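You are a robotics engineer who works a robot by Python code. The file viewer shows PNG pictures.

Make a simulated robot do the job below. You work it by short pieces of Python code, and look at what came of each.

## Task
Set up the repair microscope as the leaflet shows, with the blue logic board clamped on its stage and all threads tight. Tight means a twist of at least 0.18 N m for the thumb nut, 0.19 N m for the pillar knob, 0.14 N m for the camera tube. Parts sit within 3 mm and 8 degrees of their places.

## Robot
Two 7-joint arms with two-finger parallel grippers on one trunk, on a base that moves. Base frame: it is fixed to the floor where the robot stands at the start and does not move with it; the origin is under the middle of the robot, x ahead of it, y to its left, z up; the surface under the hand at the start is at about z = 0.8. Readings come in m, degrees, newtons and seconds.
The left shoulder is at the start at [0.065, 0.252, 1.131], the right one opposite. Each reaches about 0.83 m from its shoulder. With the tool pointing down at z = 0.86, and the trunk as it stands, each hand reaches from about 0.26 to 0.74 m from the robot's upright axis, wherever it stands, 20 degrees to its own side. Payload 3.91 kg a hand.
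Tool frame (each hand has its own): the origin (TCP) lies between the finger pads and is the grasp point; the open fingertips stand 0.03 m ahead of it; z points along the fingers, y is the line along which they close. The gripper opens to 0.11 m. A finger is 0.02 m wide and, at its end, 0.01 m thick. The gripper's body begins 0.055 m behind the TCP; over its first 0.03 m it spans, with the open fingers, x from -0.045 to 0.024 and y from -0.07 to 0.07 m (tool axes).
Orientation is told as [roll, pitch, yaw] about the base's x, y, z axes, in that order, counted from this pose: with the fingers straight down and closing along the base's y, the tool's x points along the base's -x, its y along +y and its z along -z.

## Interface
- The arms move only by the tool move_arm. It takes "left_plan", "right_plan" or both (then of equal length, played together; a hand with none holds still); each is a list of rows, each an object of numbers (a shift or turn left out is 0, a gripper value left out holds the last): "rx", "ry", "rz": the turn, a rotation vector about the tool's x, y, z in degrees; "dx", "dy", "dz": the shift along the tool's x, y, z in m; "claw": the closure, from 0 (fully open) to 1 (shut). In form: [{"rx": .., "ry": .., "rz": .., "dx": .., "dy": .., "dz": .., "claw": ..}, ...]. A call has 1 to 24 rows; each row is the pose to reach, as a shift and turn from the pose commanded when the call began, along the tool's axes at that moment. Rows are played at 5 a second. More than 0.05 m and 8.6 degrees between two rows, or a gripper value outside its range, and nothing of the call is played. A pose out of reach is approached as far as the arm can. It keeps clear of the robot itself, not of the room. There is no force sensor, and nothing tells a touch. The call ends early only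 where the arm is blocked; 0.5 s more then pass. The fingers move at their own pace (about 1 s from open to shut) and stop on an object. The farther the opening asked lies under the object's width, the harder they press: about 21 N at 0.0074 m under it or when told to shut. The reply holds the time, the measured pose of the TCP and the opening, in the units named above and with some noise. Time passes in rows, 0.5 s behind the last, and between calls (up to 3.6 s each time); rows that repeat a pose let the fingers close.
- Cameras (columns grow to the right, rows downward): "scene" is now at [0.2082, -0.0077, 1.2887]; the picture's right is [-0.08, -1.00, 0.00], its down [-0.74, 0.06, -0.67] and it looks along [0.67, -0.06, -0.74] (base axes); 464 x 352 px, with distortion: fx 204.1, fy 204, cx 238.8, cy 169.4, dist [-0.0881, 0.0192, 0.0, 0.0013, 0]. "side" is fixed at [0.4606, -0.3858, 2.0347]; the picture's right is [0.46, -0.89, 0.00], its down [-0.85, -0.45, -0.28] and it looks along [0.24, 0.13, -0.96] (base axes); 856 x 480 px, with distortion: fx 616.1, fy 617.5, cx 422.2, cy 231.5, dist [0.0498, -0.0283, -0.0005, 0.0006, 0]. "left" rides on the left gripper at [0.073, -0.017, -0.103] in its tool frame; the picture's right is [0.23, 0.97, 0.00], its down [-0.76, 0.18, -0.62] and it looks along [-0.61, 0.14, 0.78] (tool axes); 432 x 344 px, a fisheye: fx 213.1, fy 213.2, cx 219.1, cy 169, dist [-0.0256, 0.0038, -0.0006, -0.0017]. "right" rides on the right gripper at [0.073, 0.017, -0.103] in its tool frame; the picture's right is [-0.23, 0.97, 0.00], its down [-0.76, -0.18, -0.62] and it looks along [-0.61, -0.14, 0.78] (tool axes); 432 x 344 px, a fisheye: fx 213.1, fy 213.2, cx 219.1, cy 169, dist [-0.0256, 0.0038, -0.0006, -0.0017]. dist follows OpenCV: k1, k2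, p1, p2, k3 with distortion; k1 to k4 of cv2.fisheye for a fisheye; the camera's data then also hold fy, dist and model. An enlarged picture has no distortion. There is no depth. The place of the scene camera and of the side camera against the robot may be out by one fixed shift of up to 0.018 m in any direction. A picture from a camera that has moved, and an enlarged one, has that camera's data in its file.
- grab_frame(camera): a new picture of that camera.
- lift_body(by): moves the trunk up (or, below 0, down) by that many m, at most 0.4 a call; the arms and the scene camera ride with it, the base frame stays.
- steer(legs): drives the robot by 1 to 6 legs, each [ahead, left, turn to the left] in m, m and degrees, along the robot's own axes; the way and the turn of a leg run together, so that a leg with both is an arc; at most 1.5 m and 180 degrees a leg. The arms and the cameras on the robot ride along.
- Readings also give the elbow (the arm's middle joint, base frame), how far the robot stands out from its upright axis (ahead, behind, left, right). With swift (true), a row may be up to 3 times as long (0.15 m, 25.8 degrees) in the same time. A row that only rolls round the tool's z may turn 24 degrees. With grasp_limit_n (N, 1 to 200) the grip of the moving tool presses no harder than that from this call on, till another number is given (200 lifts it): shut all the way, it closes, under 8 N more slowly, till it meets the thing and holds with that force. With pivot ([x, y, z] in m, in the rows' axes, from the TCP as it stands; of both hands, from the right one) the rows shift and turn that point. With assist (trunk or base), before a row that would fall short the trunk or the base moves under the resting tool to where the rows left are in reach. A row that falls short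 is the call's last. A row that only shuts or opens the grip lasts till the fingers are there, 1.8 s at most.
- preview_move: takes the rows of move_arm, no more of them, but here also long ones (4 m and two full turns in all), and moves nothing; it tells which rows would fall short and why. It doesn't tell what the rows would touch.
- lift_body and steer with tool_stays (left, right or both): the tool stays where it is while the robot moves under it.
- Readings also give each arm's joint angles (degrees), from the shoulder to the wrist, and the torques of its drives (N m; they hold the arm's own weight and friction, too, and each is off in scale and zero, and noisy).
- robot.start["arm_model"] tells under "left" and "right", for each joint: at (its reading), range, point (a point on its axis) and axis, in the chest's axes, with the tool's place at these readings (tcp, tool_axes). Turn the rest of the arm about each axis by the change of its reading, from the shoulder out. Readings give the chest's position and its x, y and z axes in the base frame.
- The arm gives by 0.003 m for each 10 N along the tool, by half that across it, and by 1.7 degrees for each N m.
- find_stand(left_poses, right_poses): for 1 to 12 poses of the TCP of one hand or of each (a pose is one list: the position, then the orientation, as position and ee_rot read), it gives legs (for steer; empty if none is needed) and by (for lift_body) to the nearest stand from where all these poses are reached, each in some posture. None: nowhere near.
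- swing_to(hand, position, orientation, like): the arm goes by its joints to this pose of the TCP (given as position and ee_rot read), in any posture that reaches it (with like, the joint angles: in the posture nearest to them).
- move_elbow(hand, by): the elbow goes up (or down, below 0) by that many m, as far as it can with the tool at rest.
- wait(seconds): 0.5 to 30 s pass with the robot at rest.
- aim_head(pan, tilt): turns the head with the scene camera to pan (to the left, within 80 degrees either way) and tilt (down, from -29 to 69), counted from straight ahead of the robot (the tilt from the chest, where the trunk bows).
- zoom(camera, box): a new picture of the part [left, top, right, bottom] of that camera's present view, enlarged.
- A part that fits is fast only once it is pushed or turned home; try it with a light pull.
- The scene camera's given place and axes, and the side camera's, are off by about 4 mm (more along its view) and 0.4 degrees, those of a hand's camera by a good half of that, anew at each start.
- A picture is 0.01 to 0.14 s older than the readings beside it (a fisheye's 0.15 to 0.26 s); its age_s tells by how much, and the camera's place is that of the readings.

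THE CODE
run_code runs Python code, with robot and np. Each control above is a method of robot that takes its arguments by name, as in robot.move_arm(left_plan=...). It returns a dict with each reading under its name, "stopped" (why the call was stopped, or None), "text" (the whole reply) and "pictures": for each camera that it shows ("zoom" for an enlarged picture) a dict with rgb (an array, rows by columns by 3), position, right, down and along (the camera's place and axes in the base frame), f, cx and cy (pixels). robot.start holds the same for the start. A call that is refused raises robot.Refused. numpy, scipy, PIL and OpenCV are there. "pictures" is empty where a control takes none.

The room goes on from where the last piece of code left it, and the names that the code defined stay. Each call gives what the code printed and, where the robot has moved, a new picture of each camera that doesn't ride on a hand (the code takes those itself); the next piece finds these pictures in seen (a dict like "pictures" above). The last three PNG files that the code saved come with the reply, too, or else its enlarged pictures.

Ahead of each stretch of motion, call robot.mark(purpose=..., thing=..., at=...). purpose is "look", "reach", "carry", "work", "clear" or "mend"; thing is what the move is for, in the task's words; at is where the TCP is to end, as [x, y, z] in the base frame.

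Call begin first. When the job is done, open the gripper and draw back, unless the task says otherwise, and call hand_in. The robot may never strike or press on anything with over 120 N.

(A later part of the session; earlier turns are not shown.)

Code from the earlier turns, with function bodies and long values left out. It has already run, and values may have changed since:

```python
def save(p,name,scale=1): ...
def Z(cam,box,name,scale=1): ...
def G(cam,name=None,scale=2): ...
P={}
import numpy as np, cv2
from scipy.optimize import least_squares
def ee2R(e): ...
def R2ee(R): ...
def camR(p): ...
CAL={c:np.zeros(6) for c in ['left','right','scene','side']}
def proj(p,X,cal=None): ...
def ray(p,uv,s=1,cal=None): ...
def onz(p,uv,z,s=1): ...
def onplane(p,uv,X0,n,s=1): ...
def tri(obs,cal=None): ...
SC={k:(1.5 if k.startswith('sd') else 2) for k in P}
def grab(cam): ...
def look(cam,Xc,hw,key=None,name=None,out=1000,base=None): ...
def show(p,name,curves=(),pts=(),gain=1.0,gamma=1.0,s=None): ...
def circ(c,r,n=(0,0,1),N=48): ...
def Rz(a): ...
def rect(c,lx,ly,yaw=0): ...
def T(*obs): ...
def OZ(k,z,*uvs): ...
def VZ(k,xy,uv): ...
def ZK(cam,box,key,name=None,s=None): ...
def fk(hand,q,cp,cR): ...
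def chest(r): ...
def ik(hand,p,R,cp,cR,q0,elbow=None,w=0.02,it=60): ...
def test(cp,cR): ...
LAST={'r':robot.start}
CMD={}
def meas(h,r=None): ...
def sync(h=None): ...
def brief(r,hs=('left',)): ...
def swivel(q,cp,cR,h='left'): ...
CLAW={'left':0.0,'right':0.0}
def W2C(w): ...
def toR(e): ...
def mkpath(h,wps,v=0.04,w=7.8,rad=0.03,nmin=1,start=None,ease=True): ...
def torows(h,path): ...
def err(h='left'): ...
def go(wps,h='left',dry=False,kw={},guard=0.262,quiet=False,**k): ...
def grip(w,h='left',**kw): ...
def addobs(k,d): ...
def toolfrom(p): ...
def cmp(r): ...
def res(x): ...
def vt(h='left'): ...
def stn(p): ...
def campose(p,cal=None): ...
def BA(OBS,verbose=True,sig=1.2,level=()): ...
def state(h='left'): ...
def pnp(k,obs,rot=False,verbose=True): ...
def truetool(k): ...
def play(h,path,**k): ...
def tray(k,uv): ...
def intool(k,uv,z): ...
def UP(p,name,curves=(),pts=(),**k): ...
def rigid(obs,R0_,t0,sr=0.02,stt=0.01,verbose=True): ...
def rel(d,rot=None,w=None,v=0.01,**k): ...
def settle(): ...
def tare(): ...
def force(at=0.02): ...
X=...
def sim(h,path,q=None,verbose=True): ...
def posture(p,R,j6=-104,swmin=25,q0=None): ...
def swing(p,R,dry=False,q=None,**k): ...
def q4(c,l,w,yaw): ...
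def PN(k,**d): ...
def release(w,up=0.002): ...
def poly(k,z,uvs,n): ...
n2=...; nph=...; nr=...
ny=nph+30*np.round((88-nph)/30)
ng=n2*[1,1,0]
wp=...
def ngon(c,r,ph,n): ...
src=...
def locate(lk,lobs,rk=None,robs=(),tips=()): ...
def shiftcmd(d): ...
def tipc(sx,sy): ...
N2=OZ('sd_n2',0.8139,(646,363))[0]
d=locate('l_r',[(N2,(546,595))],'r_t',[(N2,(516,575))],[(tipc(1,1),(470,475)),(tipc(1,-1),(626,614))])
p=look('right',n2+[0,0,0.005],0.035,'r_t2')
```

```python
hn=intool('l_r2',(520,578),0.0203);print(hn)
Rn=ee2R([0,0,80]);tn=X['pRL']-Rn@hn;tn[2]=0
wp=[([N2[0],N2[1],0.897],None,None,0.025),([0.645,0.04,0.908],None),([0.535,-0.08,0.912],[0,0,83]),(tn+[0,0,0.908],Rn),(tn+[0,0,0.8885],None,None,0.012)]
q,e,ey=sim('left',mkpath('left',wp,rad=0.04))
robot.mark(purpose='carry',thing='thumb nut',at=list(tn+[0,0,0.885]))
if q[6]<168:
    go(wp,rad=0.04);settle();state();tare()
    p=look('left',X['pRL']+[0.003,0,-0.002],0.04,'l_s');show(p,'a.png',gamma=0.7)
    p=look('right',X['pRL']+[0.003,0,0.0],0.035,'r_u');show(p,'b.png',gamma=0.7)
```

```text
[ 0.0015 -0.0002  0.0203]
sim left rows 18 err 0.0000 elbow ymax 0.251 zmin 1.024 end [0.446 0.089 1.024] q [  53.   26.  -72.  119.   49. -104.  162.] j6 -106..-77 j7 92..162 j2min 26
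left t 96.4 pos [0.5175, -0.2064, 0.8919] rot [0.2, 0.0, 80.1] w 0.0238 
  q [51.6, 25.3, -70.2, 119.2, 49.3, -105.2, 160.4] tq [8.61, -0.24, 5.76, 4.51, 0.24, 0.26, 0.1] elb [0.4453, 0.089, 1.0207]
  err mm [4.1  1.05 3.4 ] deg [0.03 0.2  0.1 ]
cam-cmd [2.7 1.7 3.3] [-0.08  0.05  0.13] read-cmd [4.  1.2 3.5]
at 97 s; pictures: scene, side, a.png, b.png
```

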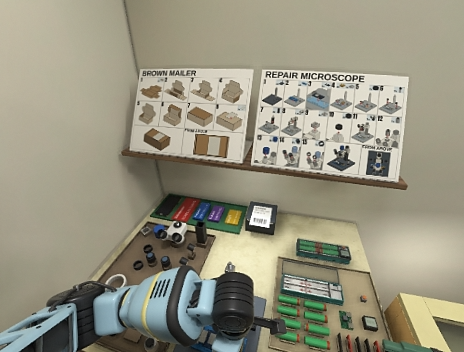

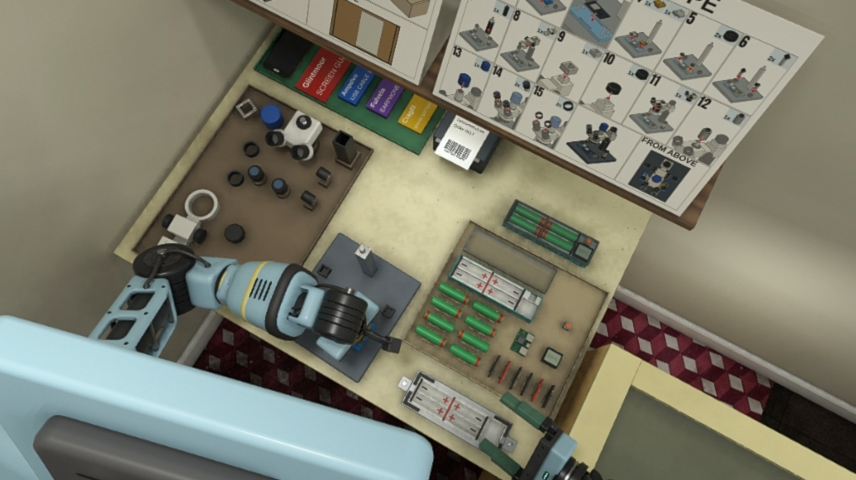

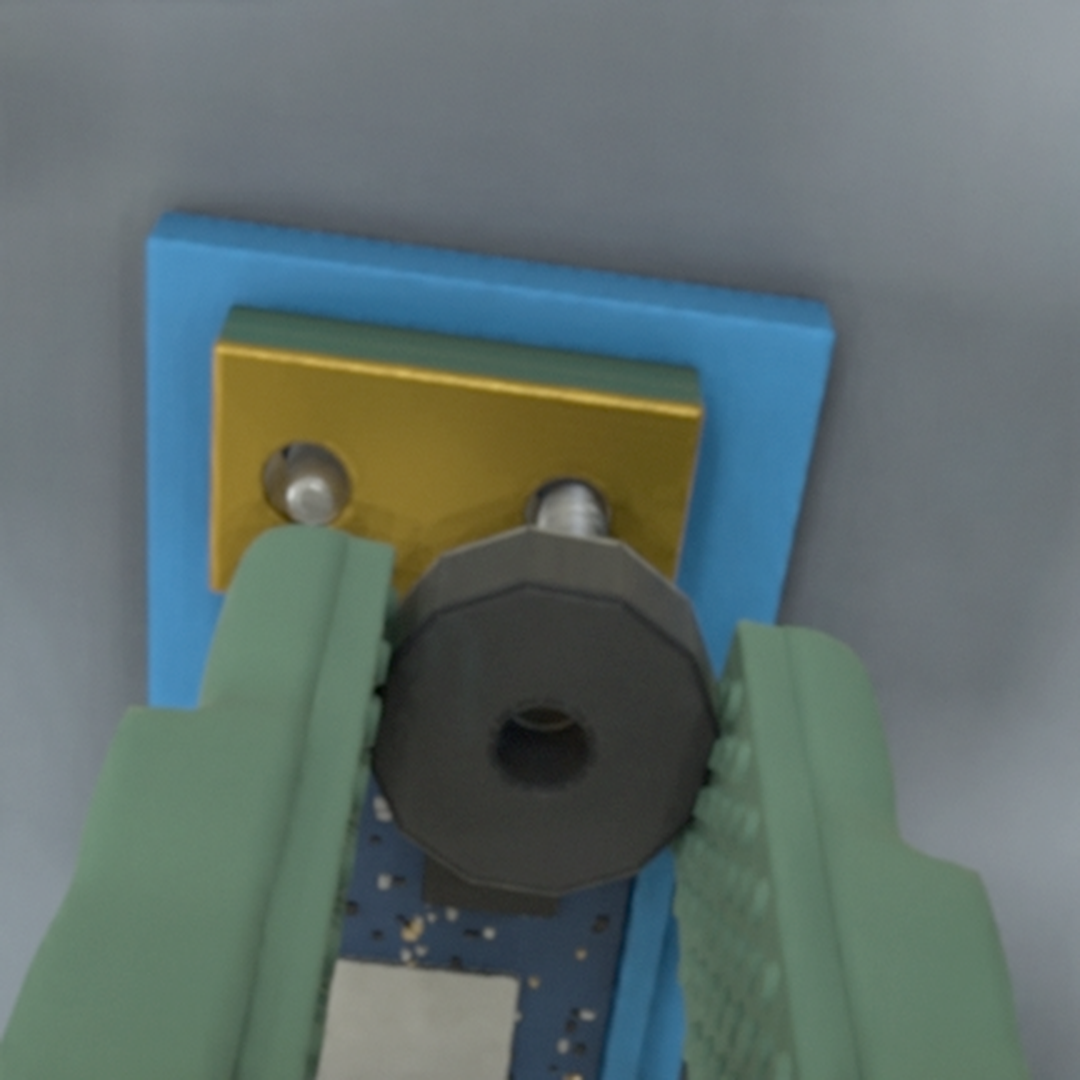

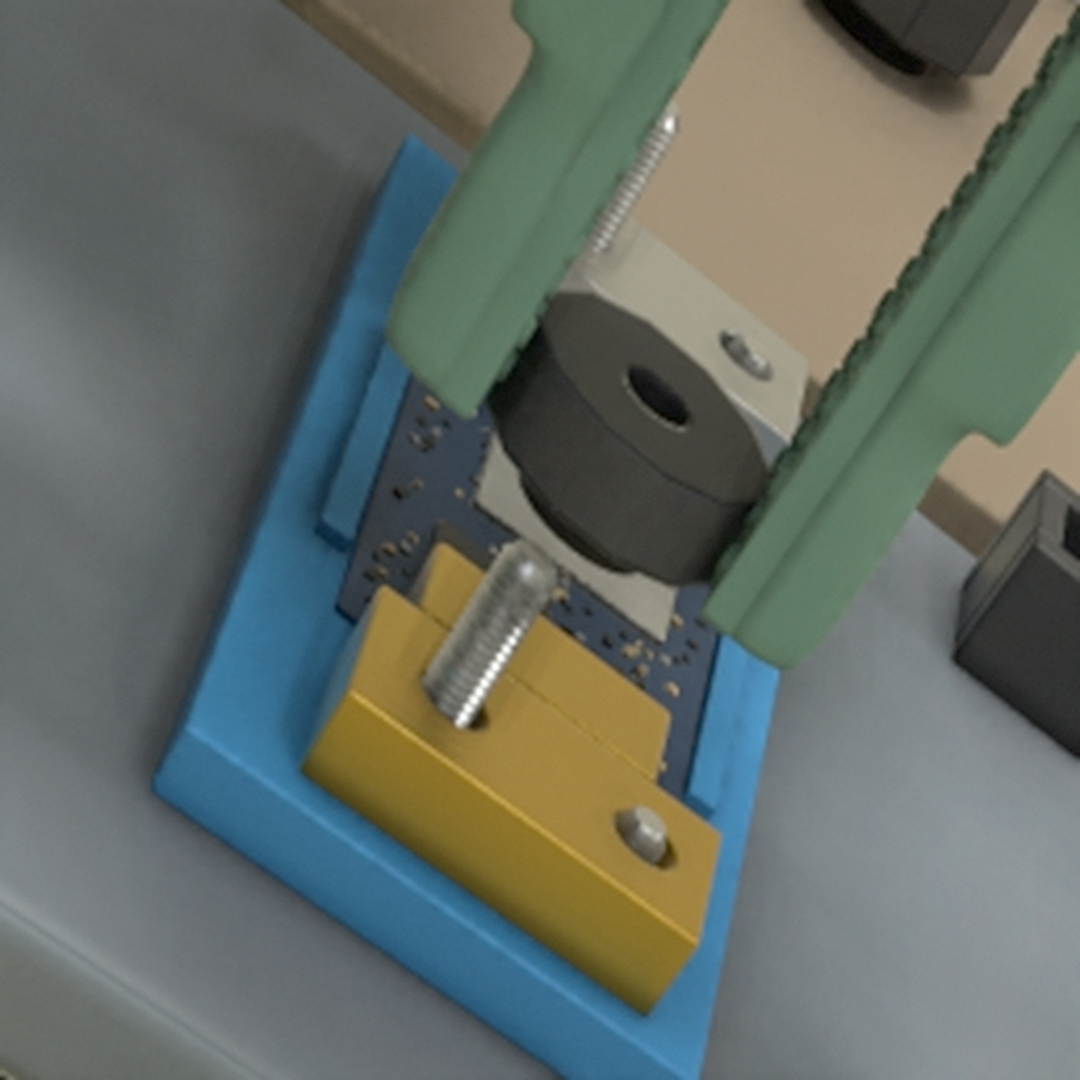

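```python
PN('l_s',pRS=(309,496),sC3=(834,333),sC4=(148,240))
PN('r_u',pRL=(531,554),pRS=(648,818),sC3=(189,728),pLS=(746,350))
c=T(('l_s',543,745),('r_u',659,396));e=(c-X['pRL'])*1000;a,b=truetool('l_s');print(e,'in tool',b.T@(c-a),(a-CMD['left'][0])*1000)
gap=e[2]-12.9
rel([-e[0]*0.9,-e[1]*0.9,-(gap-1.0)],v=0.003);settle();tare()
p=look('left',X['pRL']+[0.003,0,-0.002],0.04,'l_s');show(p,'a.png',gamma=0.7)
p=look('right',X['pRL']+[0.003,0,0.0],0.035,'r_u');show(p,'b.png',gamma=0.7)
```

```text
pnp l_s [-0.62 -0.21 -1.59] [-0.02 -0.02  0.02] res [ 3.   4.8 -2.6 -1.6 -0.4 -3.3]
pnp r_u [-0.93 -2.9   0.71] [ 0.07 -0.   -0.05] res [ 1.3 -0.3 -2.8  0.4 -0.8  0.6  2.6 -0.7]
[ 0.5155 -0.2076  0.87  ] [0.2 0.2]
[ 2.2128  1.3065 18.26  ] in tool [ 0.0016 -0.0003  0.0202] [2.0649 1.5078 1.6899]
left t 97.8 pos [0.5153, -0.2092, 0.8858] rot [0.2, 0.0, 80.1] w 0.0238 
  q [51.2, 25.1, -70.6, 118.7, 48.6, -104.7, 160.3] tq [7.98, -1.08, 5.59, 4.19, 0.18, 0.32, 0.17] elb [0.4425, 0.0866, 1.0182]
  err mm [ 3.89 -0.58  1.66] deg [0.03 0.2  0.1 ]
at 98 s; pictures: scene, side, a.png, b.png
```

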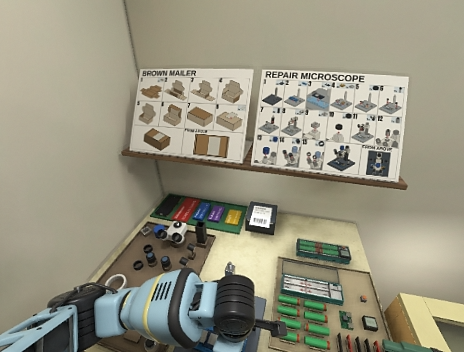

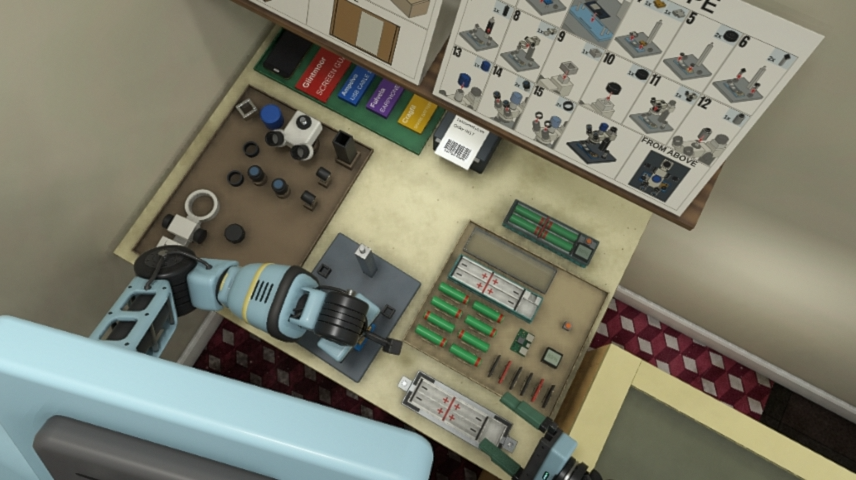

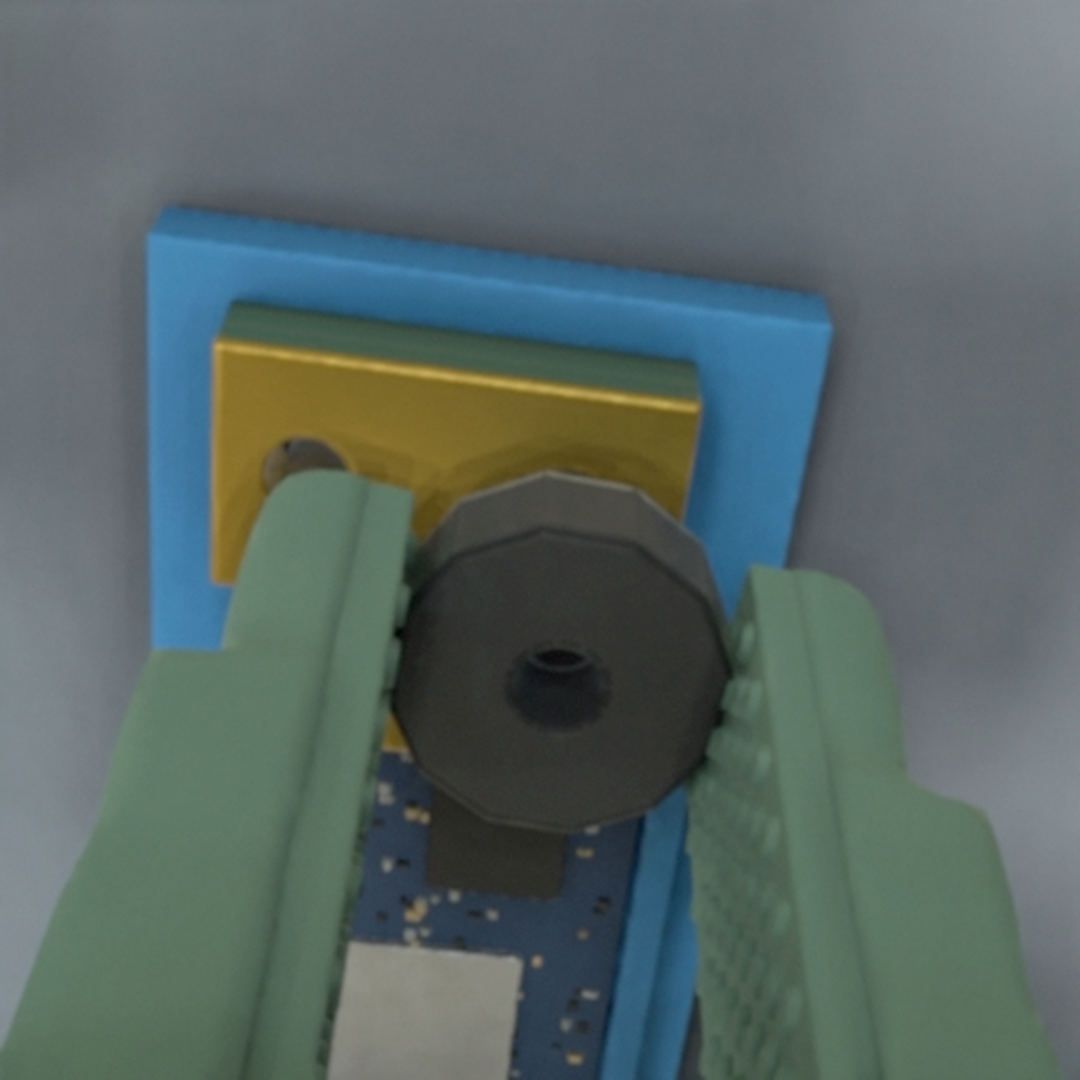

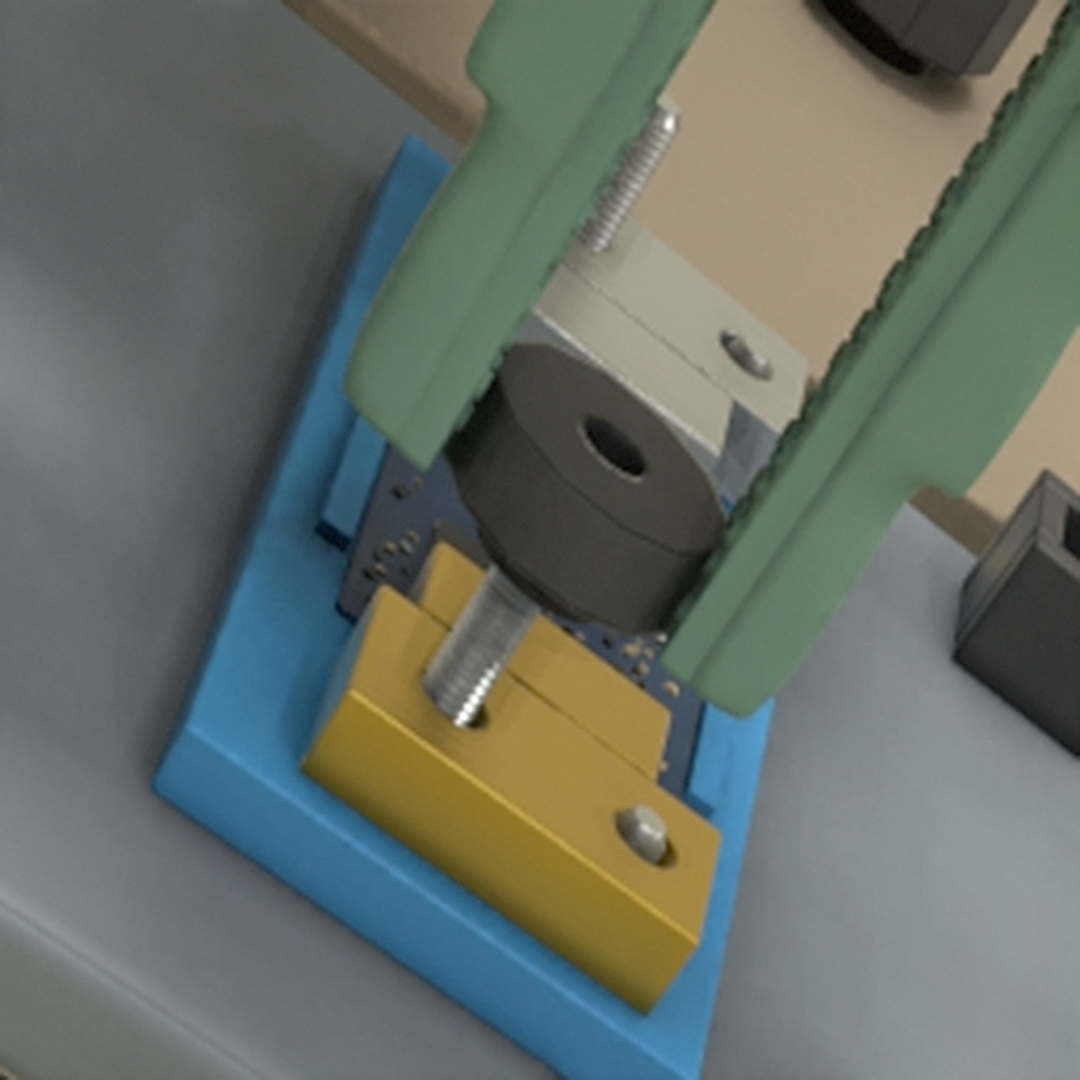

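```python
PN('l_s',sC3=(832,327),sC4=(149,235))
PN('r_u',pRS=(648,818),sC3=(189,728),pLS=(746,350))
c=T(('l_s',559,686),('r_u',615,447));e=(c-X['pRL'])*1000;print(e)
p0,R=CMD['left'];d=np.r_[-e[:2]*0.7/1000,0]
assert np.hypot(*e[:2])<1.2
go([(p0+d+[0,0,-0.001],None,None,0.002),(p0+d+[0,0,-0.006],None,None,0.002)],rad=0.001);settle();force()
p=look('right',X['pRL']+[0.003,0,0.0],0.035,'r_u');show(p,'b.png',gamma=0.7)
```

```text
pnp l_s [-0.95 -0.62 -1.31] [-0.    0.01 -0.01] res [-0.2  0.3  0.2 -0.3]
pnp r_u [-1.02 -2.77  0.54] [ 0.08 -0.01 -0.06] res [-2.2  0.4 -0.3  0.4  2.9 -0.8]
[ 0.5143 -0.2098  0.8647] [0. 0.]
[ 1.0009 -0.8735 12.9709]
Traceback (most recent call last):
  File "code84", line 6, in <module>
    assert np.hypot(*e[:2])<1.2
           ^^^^^^^^^^^^^^^^^^^^
AssertionError
at 98 s; pictures: none, as the robot has not moved
```

```python
ax=np.array([X['pRL']+[0,0,-0.015],X['pRL']+[0,0,0.013]])
show(P['r_u'],'a.png',[ax,(circ(ax[0],0.003),'lime'),(circ(ax[1],0.0033),'cyan'),(circ(ax[1],0.0127),'cyan')],gamma=0.6)
show(P['l_s'],'b.png',[ax,(circ(ax[1],0.0033),'cyan'),(circ(ax[1],0.0127),'cyan'),(circ(X['pRS'],0.0036),'lime')],gamma=0.6)
```

```text
at 98 s; pictures: a.png, b.png
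```

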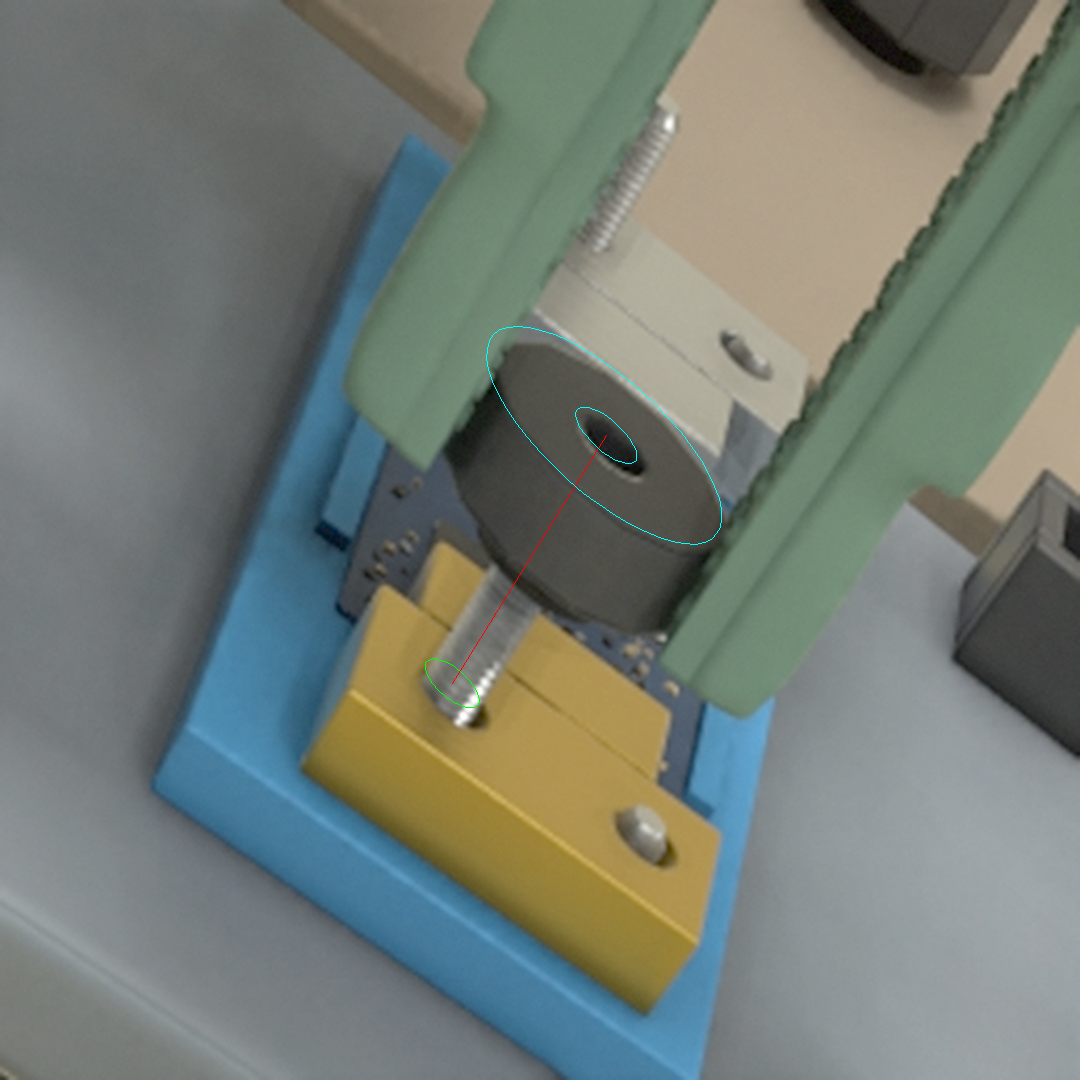

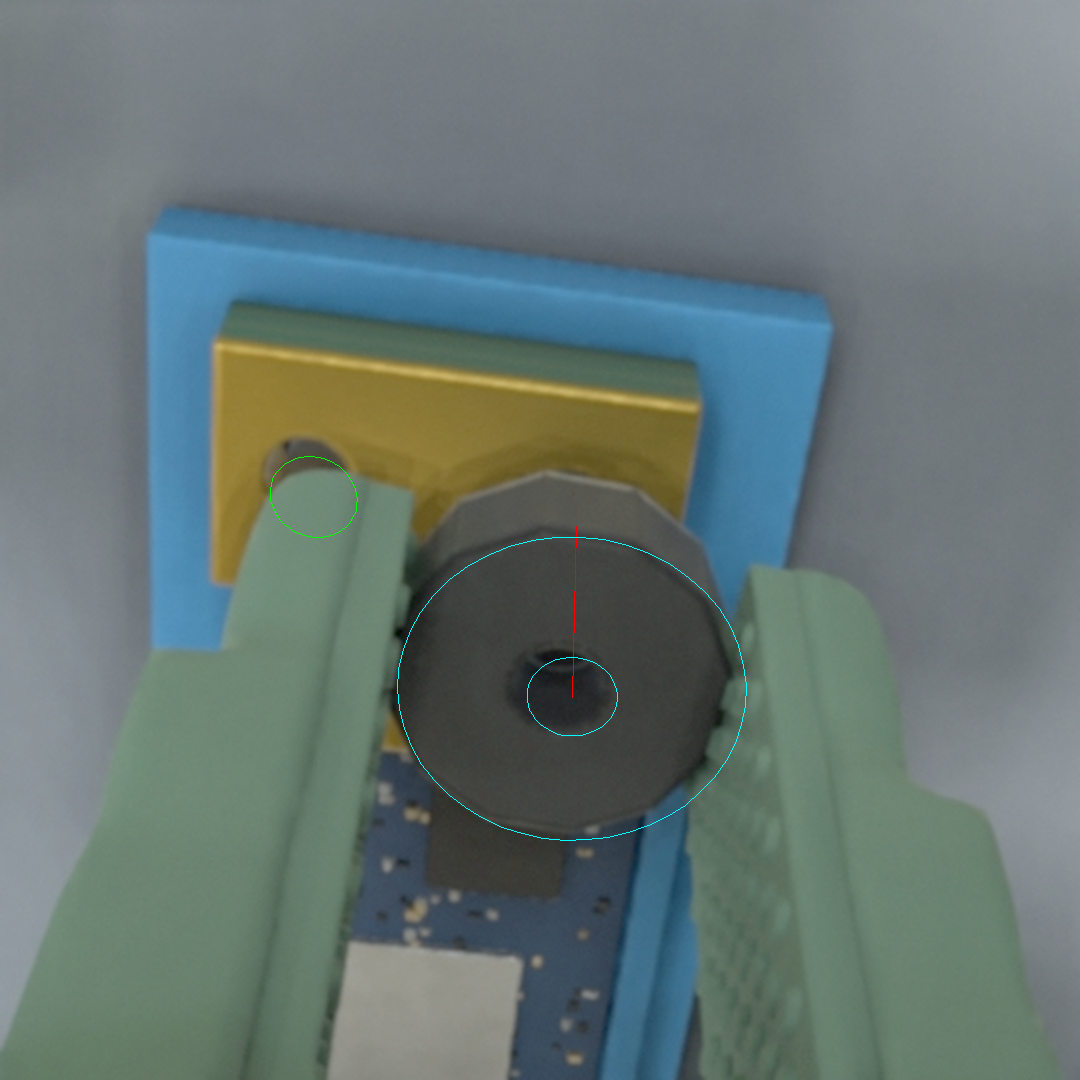

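```python
p0,R=CMD['left'];d=np.array([-0.0009,0.0003,0])
go([(p0+d+[0,0,-0.0003],None,None,0.002),(p0+d+[0,0,-0.005],None,None,0.002)],rad=0.001);settle();force()
p=look('right',X['pRL']+[0.003,0,0.0],0.035,'r_u');show(p,'b.png',gamma=0.7)
```

```text
left t 99.3 pos [0.5133, -0.2075, 0.8809] rot [0.2, 0.0, 80.1] w 0.0238 
  q [50.6, 25.3, -71.0, 118.5, 47.8, -104.0, 160.1] tq [8.13, -0.93, 5.77, 4.19, 0.33, 0.18, 0.13] elb [0.4384, 0.0868, 1.0156]
  err mm [2.79 0.82 1.76] deg [0.03 0.2  0.1 ]
  hand pushes with F [-0.4  0.2  0.7] M [0.06 0.03 0.02] dtq [ 0.21 -0.06 -0.08  0.08  0.1  -0.14  0.02]
at 100 s; pictures: scene, side, b.png
```

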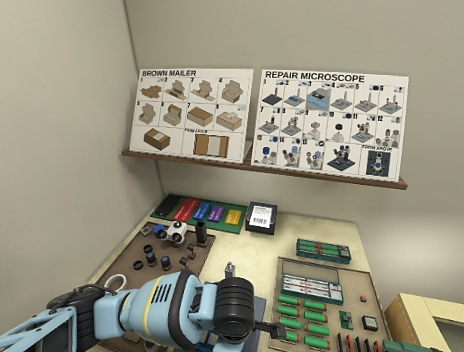

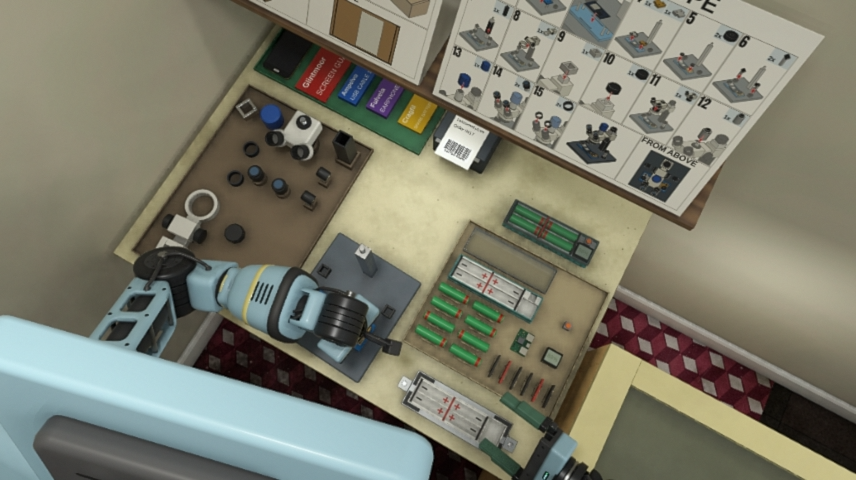

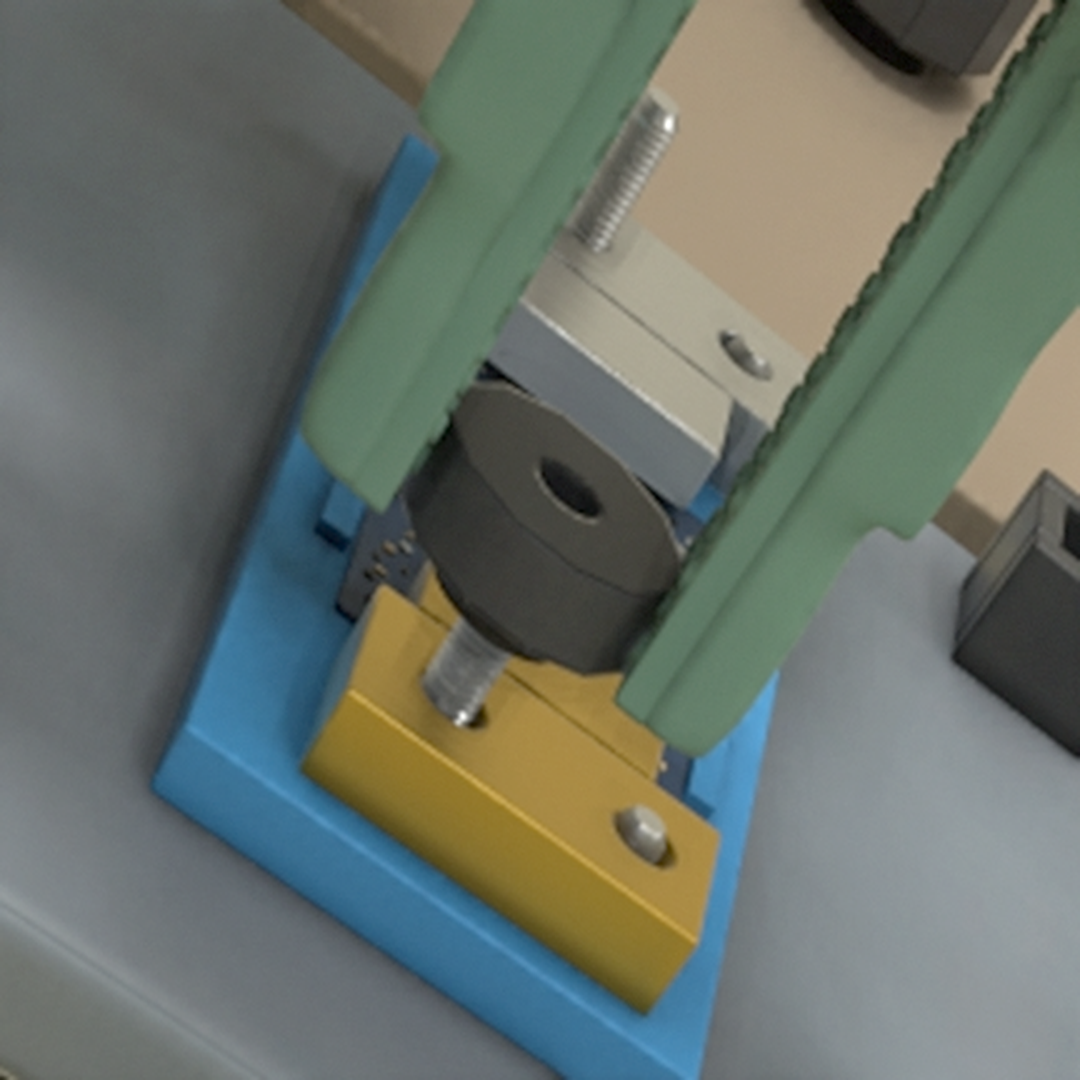

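```python
for i in range(4):
    rel([0,0,-3],v=0.003,quiet=True);r=LAST['r'];w=force();print(CMD['left'][0][2],r['left_position'])
    if w[2]<-2.5:break
settle();force()
p=look('right',X['pRL']+[0.003,0,0.0],0.035,'r_u');show(p,'b.png',gamma=0.7)
```

```text
hand pushes with F [-0.4  0.1  0.5] M [ 0.02 -0.05  0.01] dtq [-0.06 -0.06  0.01  0.16  0.01 -0.06  0.01]
0.8761400318019493 [0.5134, -0.2084, 0.8778]
  hand pushes with F [-0.4 -0.5 -2.3] M [-0.02  0.08 -0.01] dtq [-1.08 -0.02 -0.5  -0.4   0.18  0.08 -0.01]
0.8731400318019493 [0.5144, -0.2073, 0.8753]
  hand pushes with F [ 0.1 -0.7 -7.2] M [-0.02  0.01  0.  ] dtq [-2.07  0.65 -1.52 -1.41  0.01  0.18  0.  ]
0.8701400318019493 [0.5144, -0.2073, 0.8753]
  hand pushes with F [ 0.2 -0.8 -7.3] M [-0.03 -0.02  0.01] dtq [-1.82  0.74 -1.64 -1.42 -0.02  0.21  0.01]
at 102 s; pictures: scene, side, b.png
```

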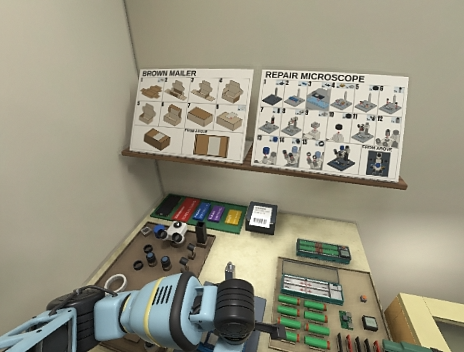

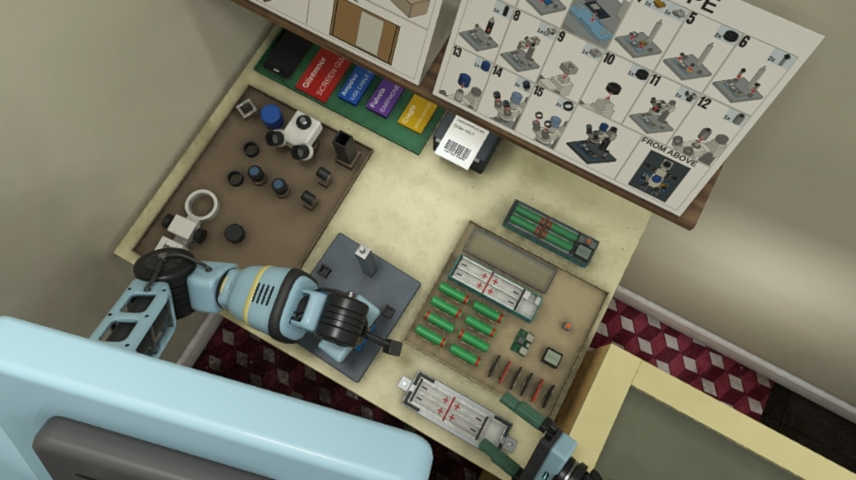

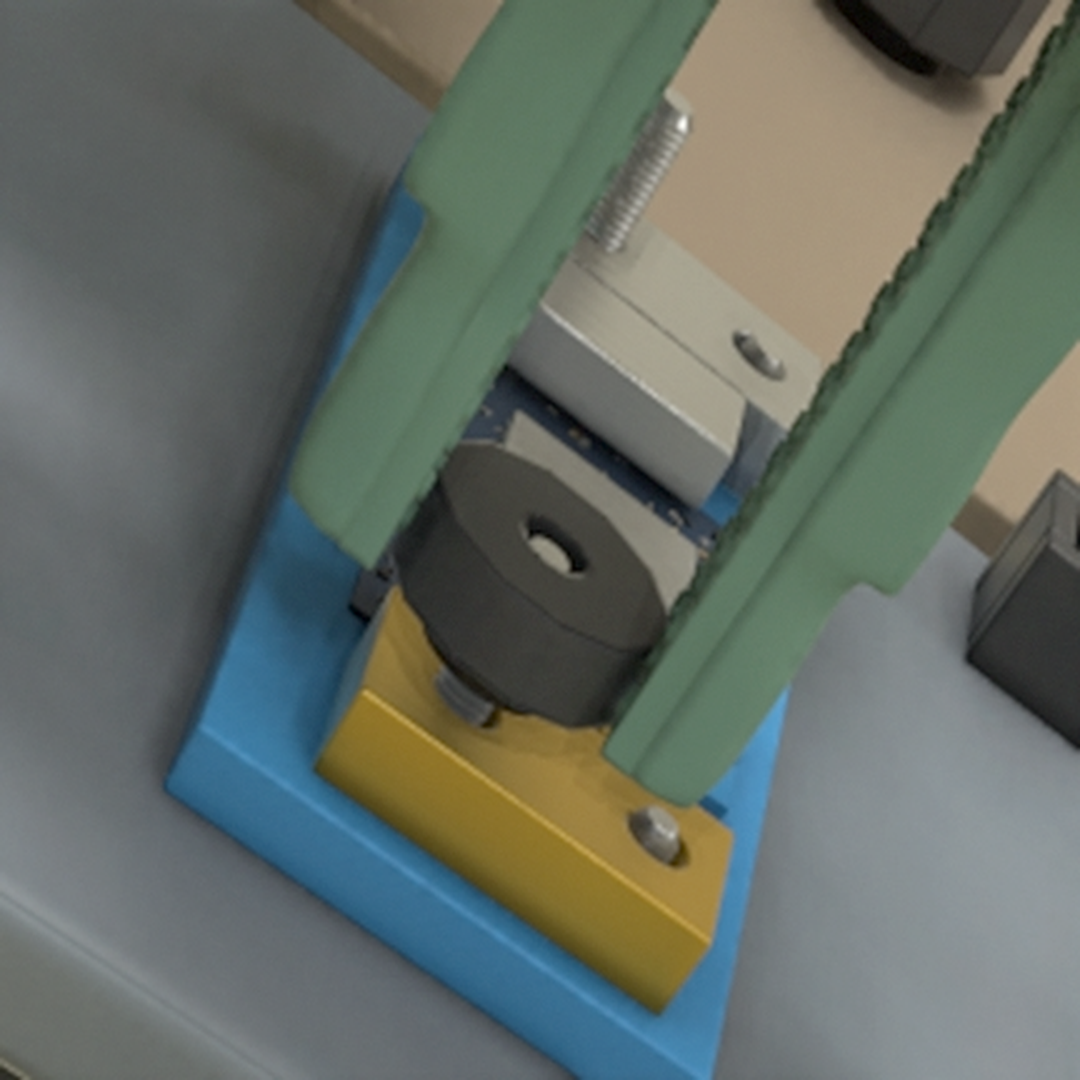

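```python
src=r'''
def roll(deg,piv=(0,0,0),step=22.5,claw=None,pre=0,post=None,dz=0.0):
    """turn about the tool's z (positive = clockwise from above) round the point piv of the tool"""
    p0,R=CMD['left'];piv=np.array([piv[0],piv[1],0.0]);n=int(np.ceil(abs(deg)/step-1e-9));c=CLAW['left'] if claw is None else claw
    rows=[dict(rz=0.0,dz=float(dz),claw=float(c))]*pre+[dict(rz=float(deg*(i+1)/n),dz=float(dz),claw=float(c)) for i in range(n)]
    if post is not None: rows.append(dict(rz=float(deg),dz=float(dz),claw=float(post)));c=post
    kw=dict(pivot=[float(v) for v in piv]) if np.linalg.norm(piv)>1e-4 else {}
    r=robot.move_arm(left_plan=rows,**kw);LAST['r']=r
    Rn=R@Rz(deg);CMD['left']=(p0+R@piv-Rn@piv+R[:,2]*dz,Rn);CLAW['left']=c
    odd=[l for l in r['text'].split('\n') if any(k in l for k in('short','reach','block','stopp','back'))]
    e=err();print('roll',deg,'t',r['time'],'pos',r['left_position'],'yaw',r['left_ee_rot'][2],'w',r['left_width'],'j7',r['left_joint angles'][6],'tq7',r['left_joint torques'][6],'err',e[0].round(1),e[1].round(2))
    if odd or r['stopped']: print('!!',odd,r['stopped']);raise Exception('short')
    return r
def tq7(n=3):
    v=[]
    for i in range(n): v.append(settle()['left_joint torques'][6])
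    return v
'''
open('lib6.py','a').write(src); exec(src)
robot.mark(purpose='work',thing='thumb nut',at=list(CMD['left'][0]))
PIV=(0.0015,-0.0003)
roll(180,PIV);settle();force()
p=look('right',X['pRL']+[0.003,0,0.0],0.035,'r_u2');show(p,'b.png',gamma=0.7)
p=look('left',X['pRL']+[0.0,0,-0.002],0.03,'l_s2');show(p,'a.png',gamma=0.7)
```

```text
roll 180 t 104.5 pos [0.5132, -0.2102, 0.8749] yaw -100.0 w 0.0238 j7 -3.9 tq7 0.11 err [2.6 1.2 4.8] [ 0.28 -0.15 -0.  ]
  hand pushes with F [ 4.9 -6.5 -5.4] M [ 0.33  0.95 -0.01] dtq [ 0.2  -2.03  0.66 -2.18 -0.05  1.03 -0.03]
at 105 s; pictures: scene, side, b.png, a.png
```

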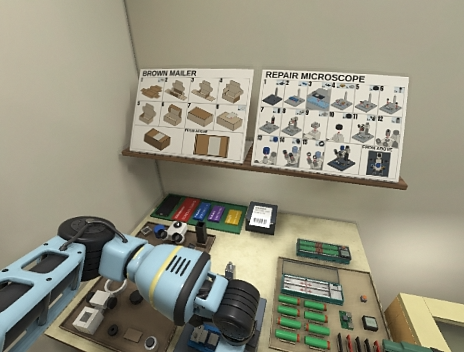

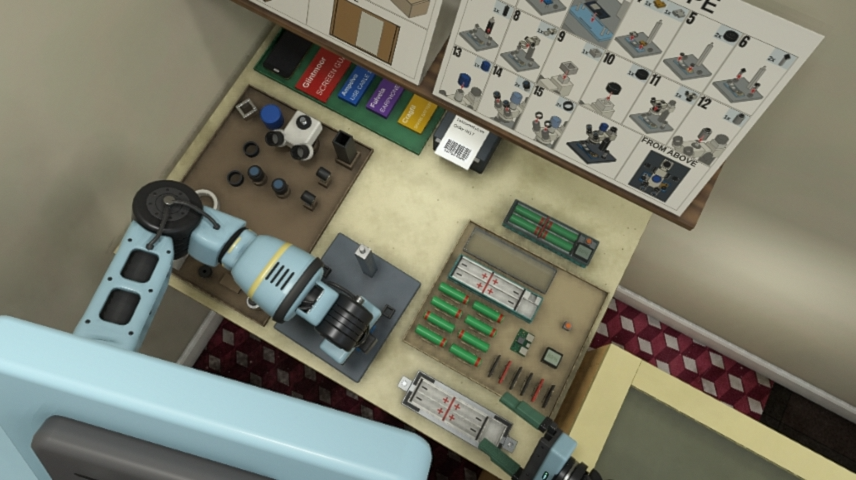

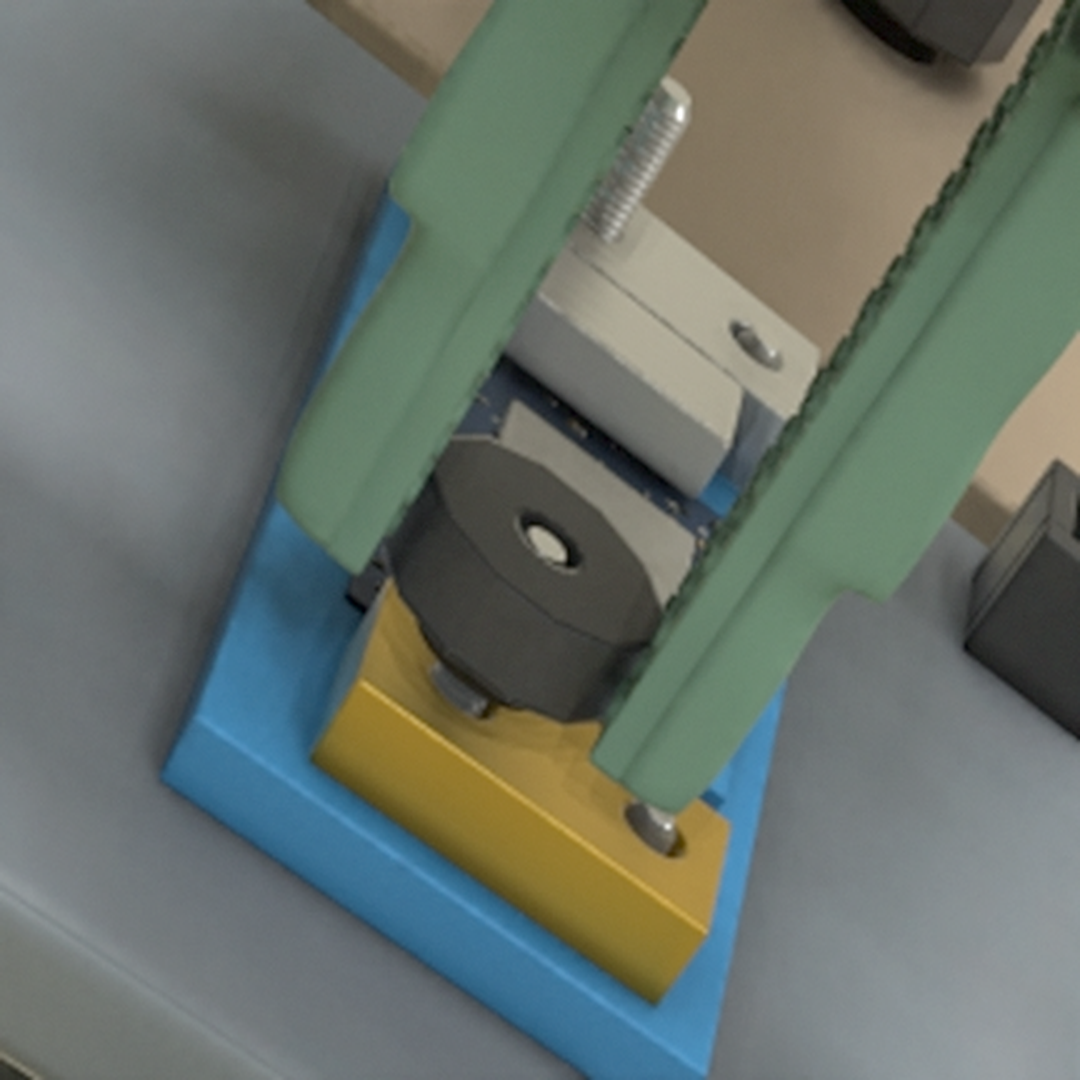

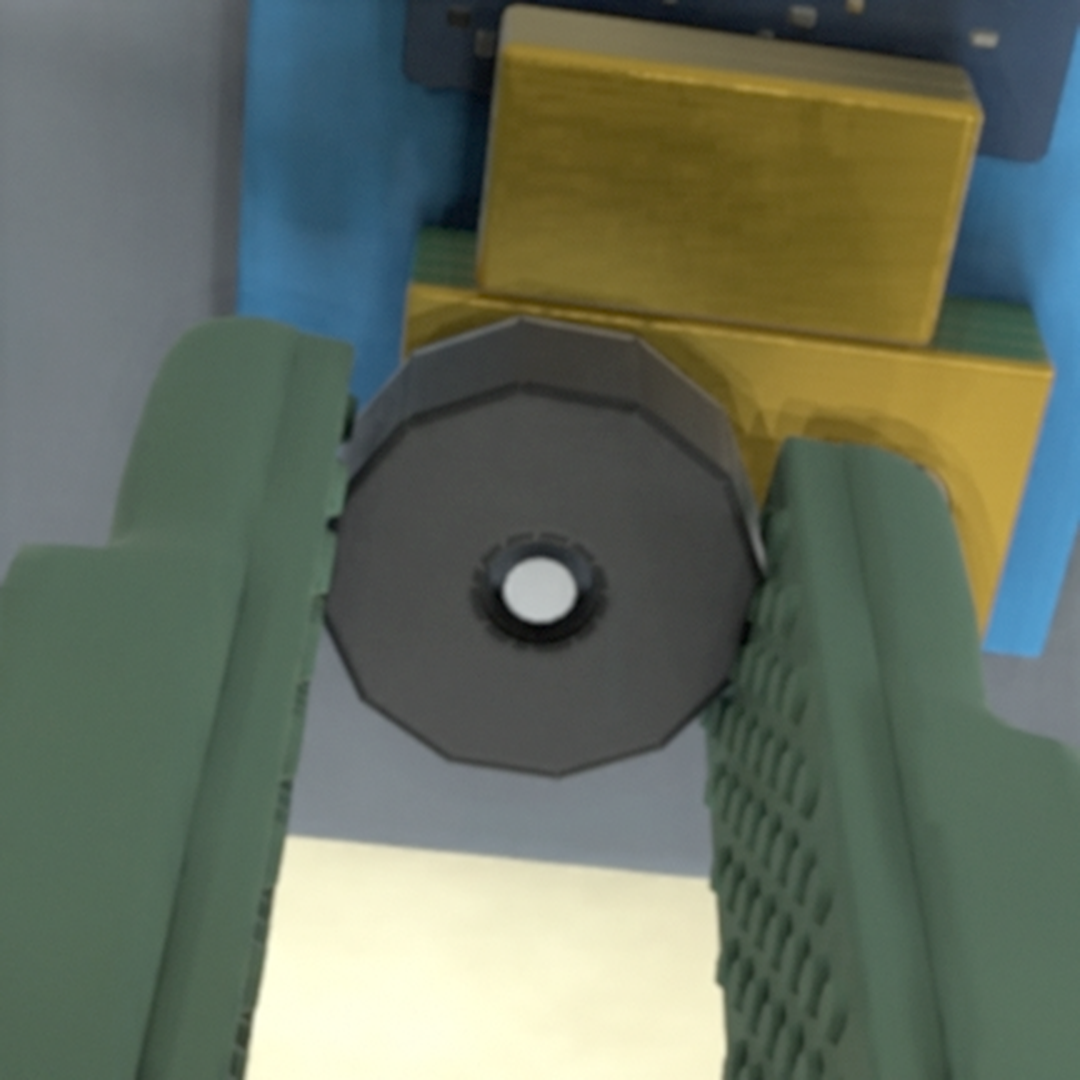

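```python
r=LAST['r'];print(r['left_joint angles'],r['left_elbow'])
def simroll(deg):
    p0,R=CMD['left'];return sim('left',[(p0,R@Rz(a),0) for a in np.linspace(0,deg,int(abs(deg)/15)+2)])
simroll(180)
def nuth(k,stud,hole,axis):
    t=ray(P[k],stud,2.5);z1=VZ(k,axis,stud)[0];z2=VZ(k,axis,hole)[0];return (z2-z1)*1000
print(nuth('r_u',(550,553),(555,546),X['pRL']),nuth('r_u2',(546,545),(547,543),X['pRL']))
```

```text
[79.5, 25.8, -103.0, 117.3, 62.9, -80.4, -3.9] [0.5204, 0.0902, 1.1327]
sim left rows 14 err 0.0000 elbow ymax 0.090 zmin 1.128 end [0.558 0.028 1.248] q [ 104.   14. -130.  117.   73.  -54. -172.] j6 -80..-54 j7 -172..-4 j2min 14
0.8999999999999009 0.19999999999997797
at 105 s; pictures: none, as the robot has not moved
```

```python
roll(150,PIV);settle();print(LAST['r']['left_joint torques'],LAST['r']['left_joint angles'])
p=look('right',X['pRL']+[0.003,0,0.0],0.035,'r_u2');show(p,'b.png',gamma=0.7)
p=look('left',X['pRL']+[0.0,0,-0.002],0.03,'l_s2');show(p,'a.png',gamma=0.7)
```

```text
roll 150 t 106.8 pos [0.513, -0.2084, 0.8751] yaw 109.9 w 0.0238 j7 -146.1 tq7 0.1 err [3.3 0.1 5. ] [ 0.13 -0.06 -0.1 ]
[10.41, -1.2, 7.17, 0.43, 0.08, 0.95, 0.06] [97.6, 19.2, -122.7, 117.6, 70.6, -62.2, -146.2]
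at 107 s; pictures: scene, side, b.png, a.png
```

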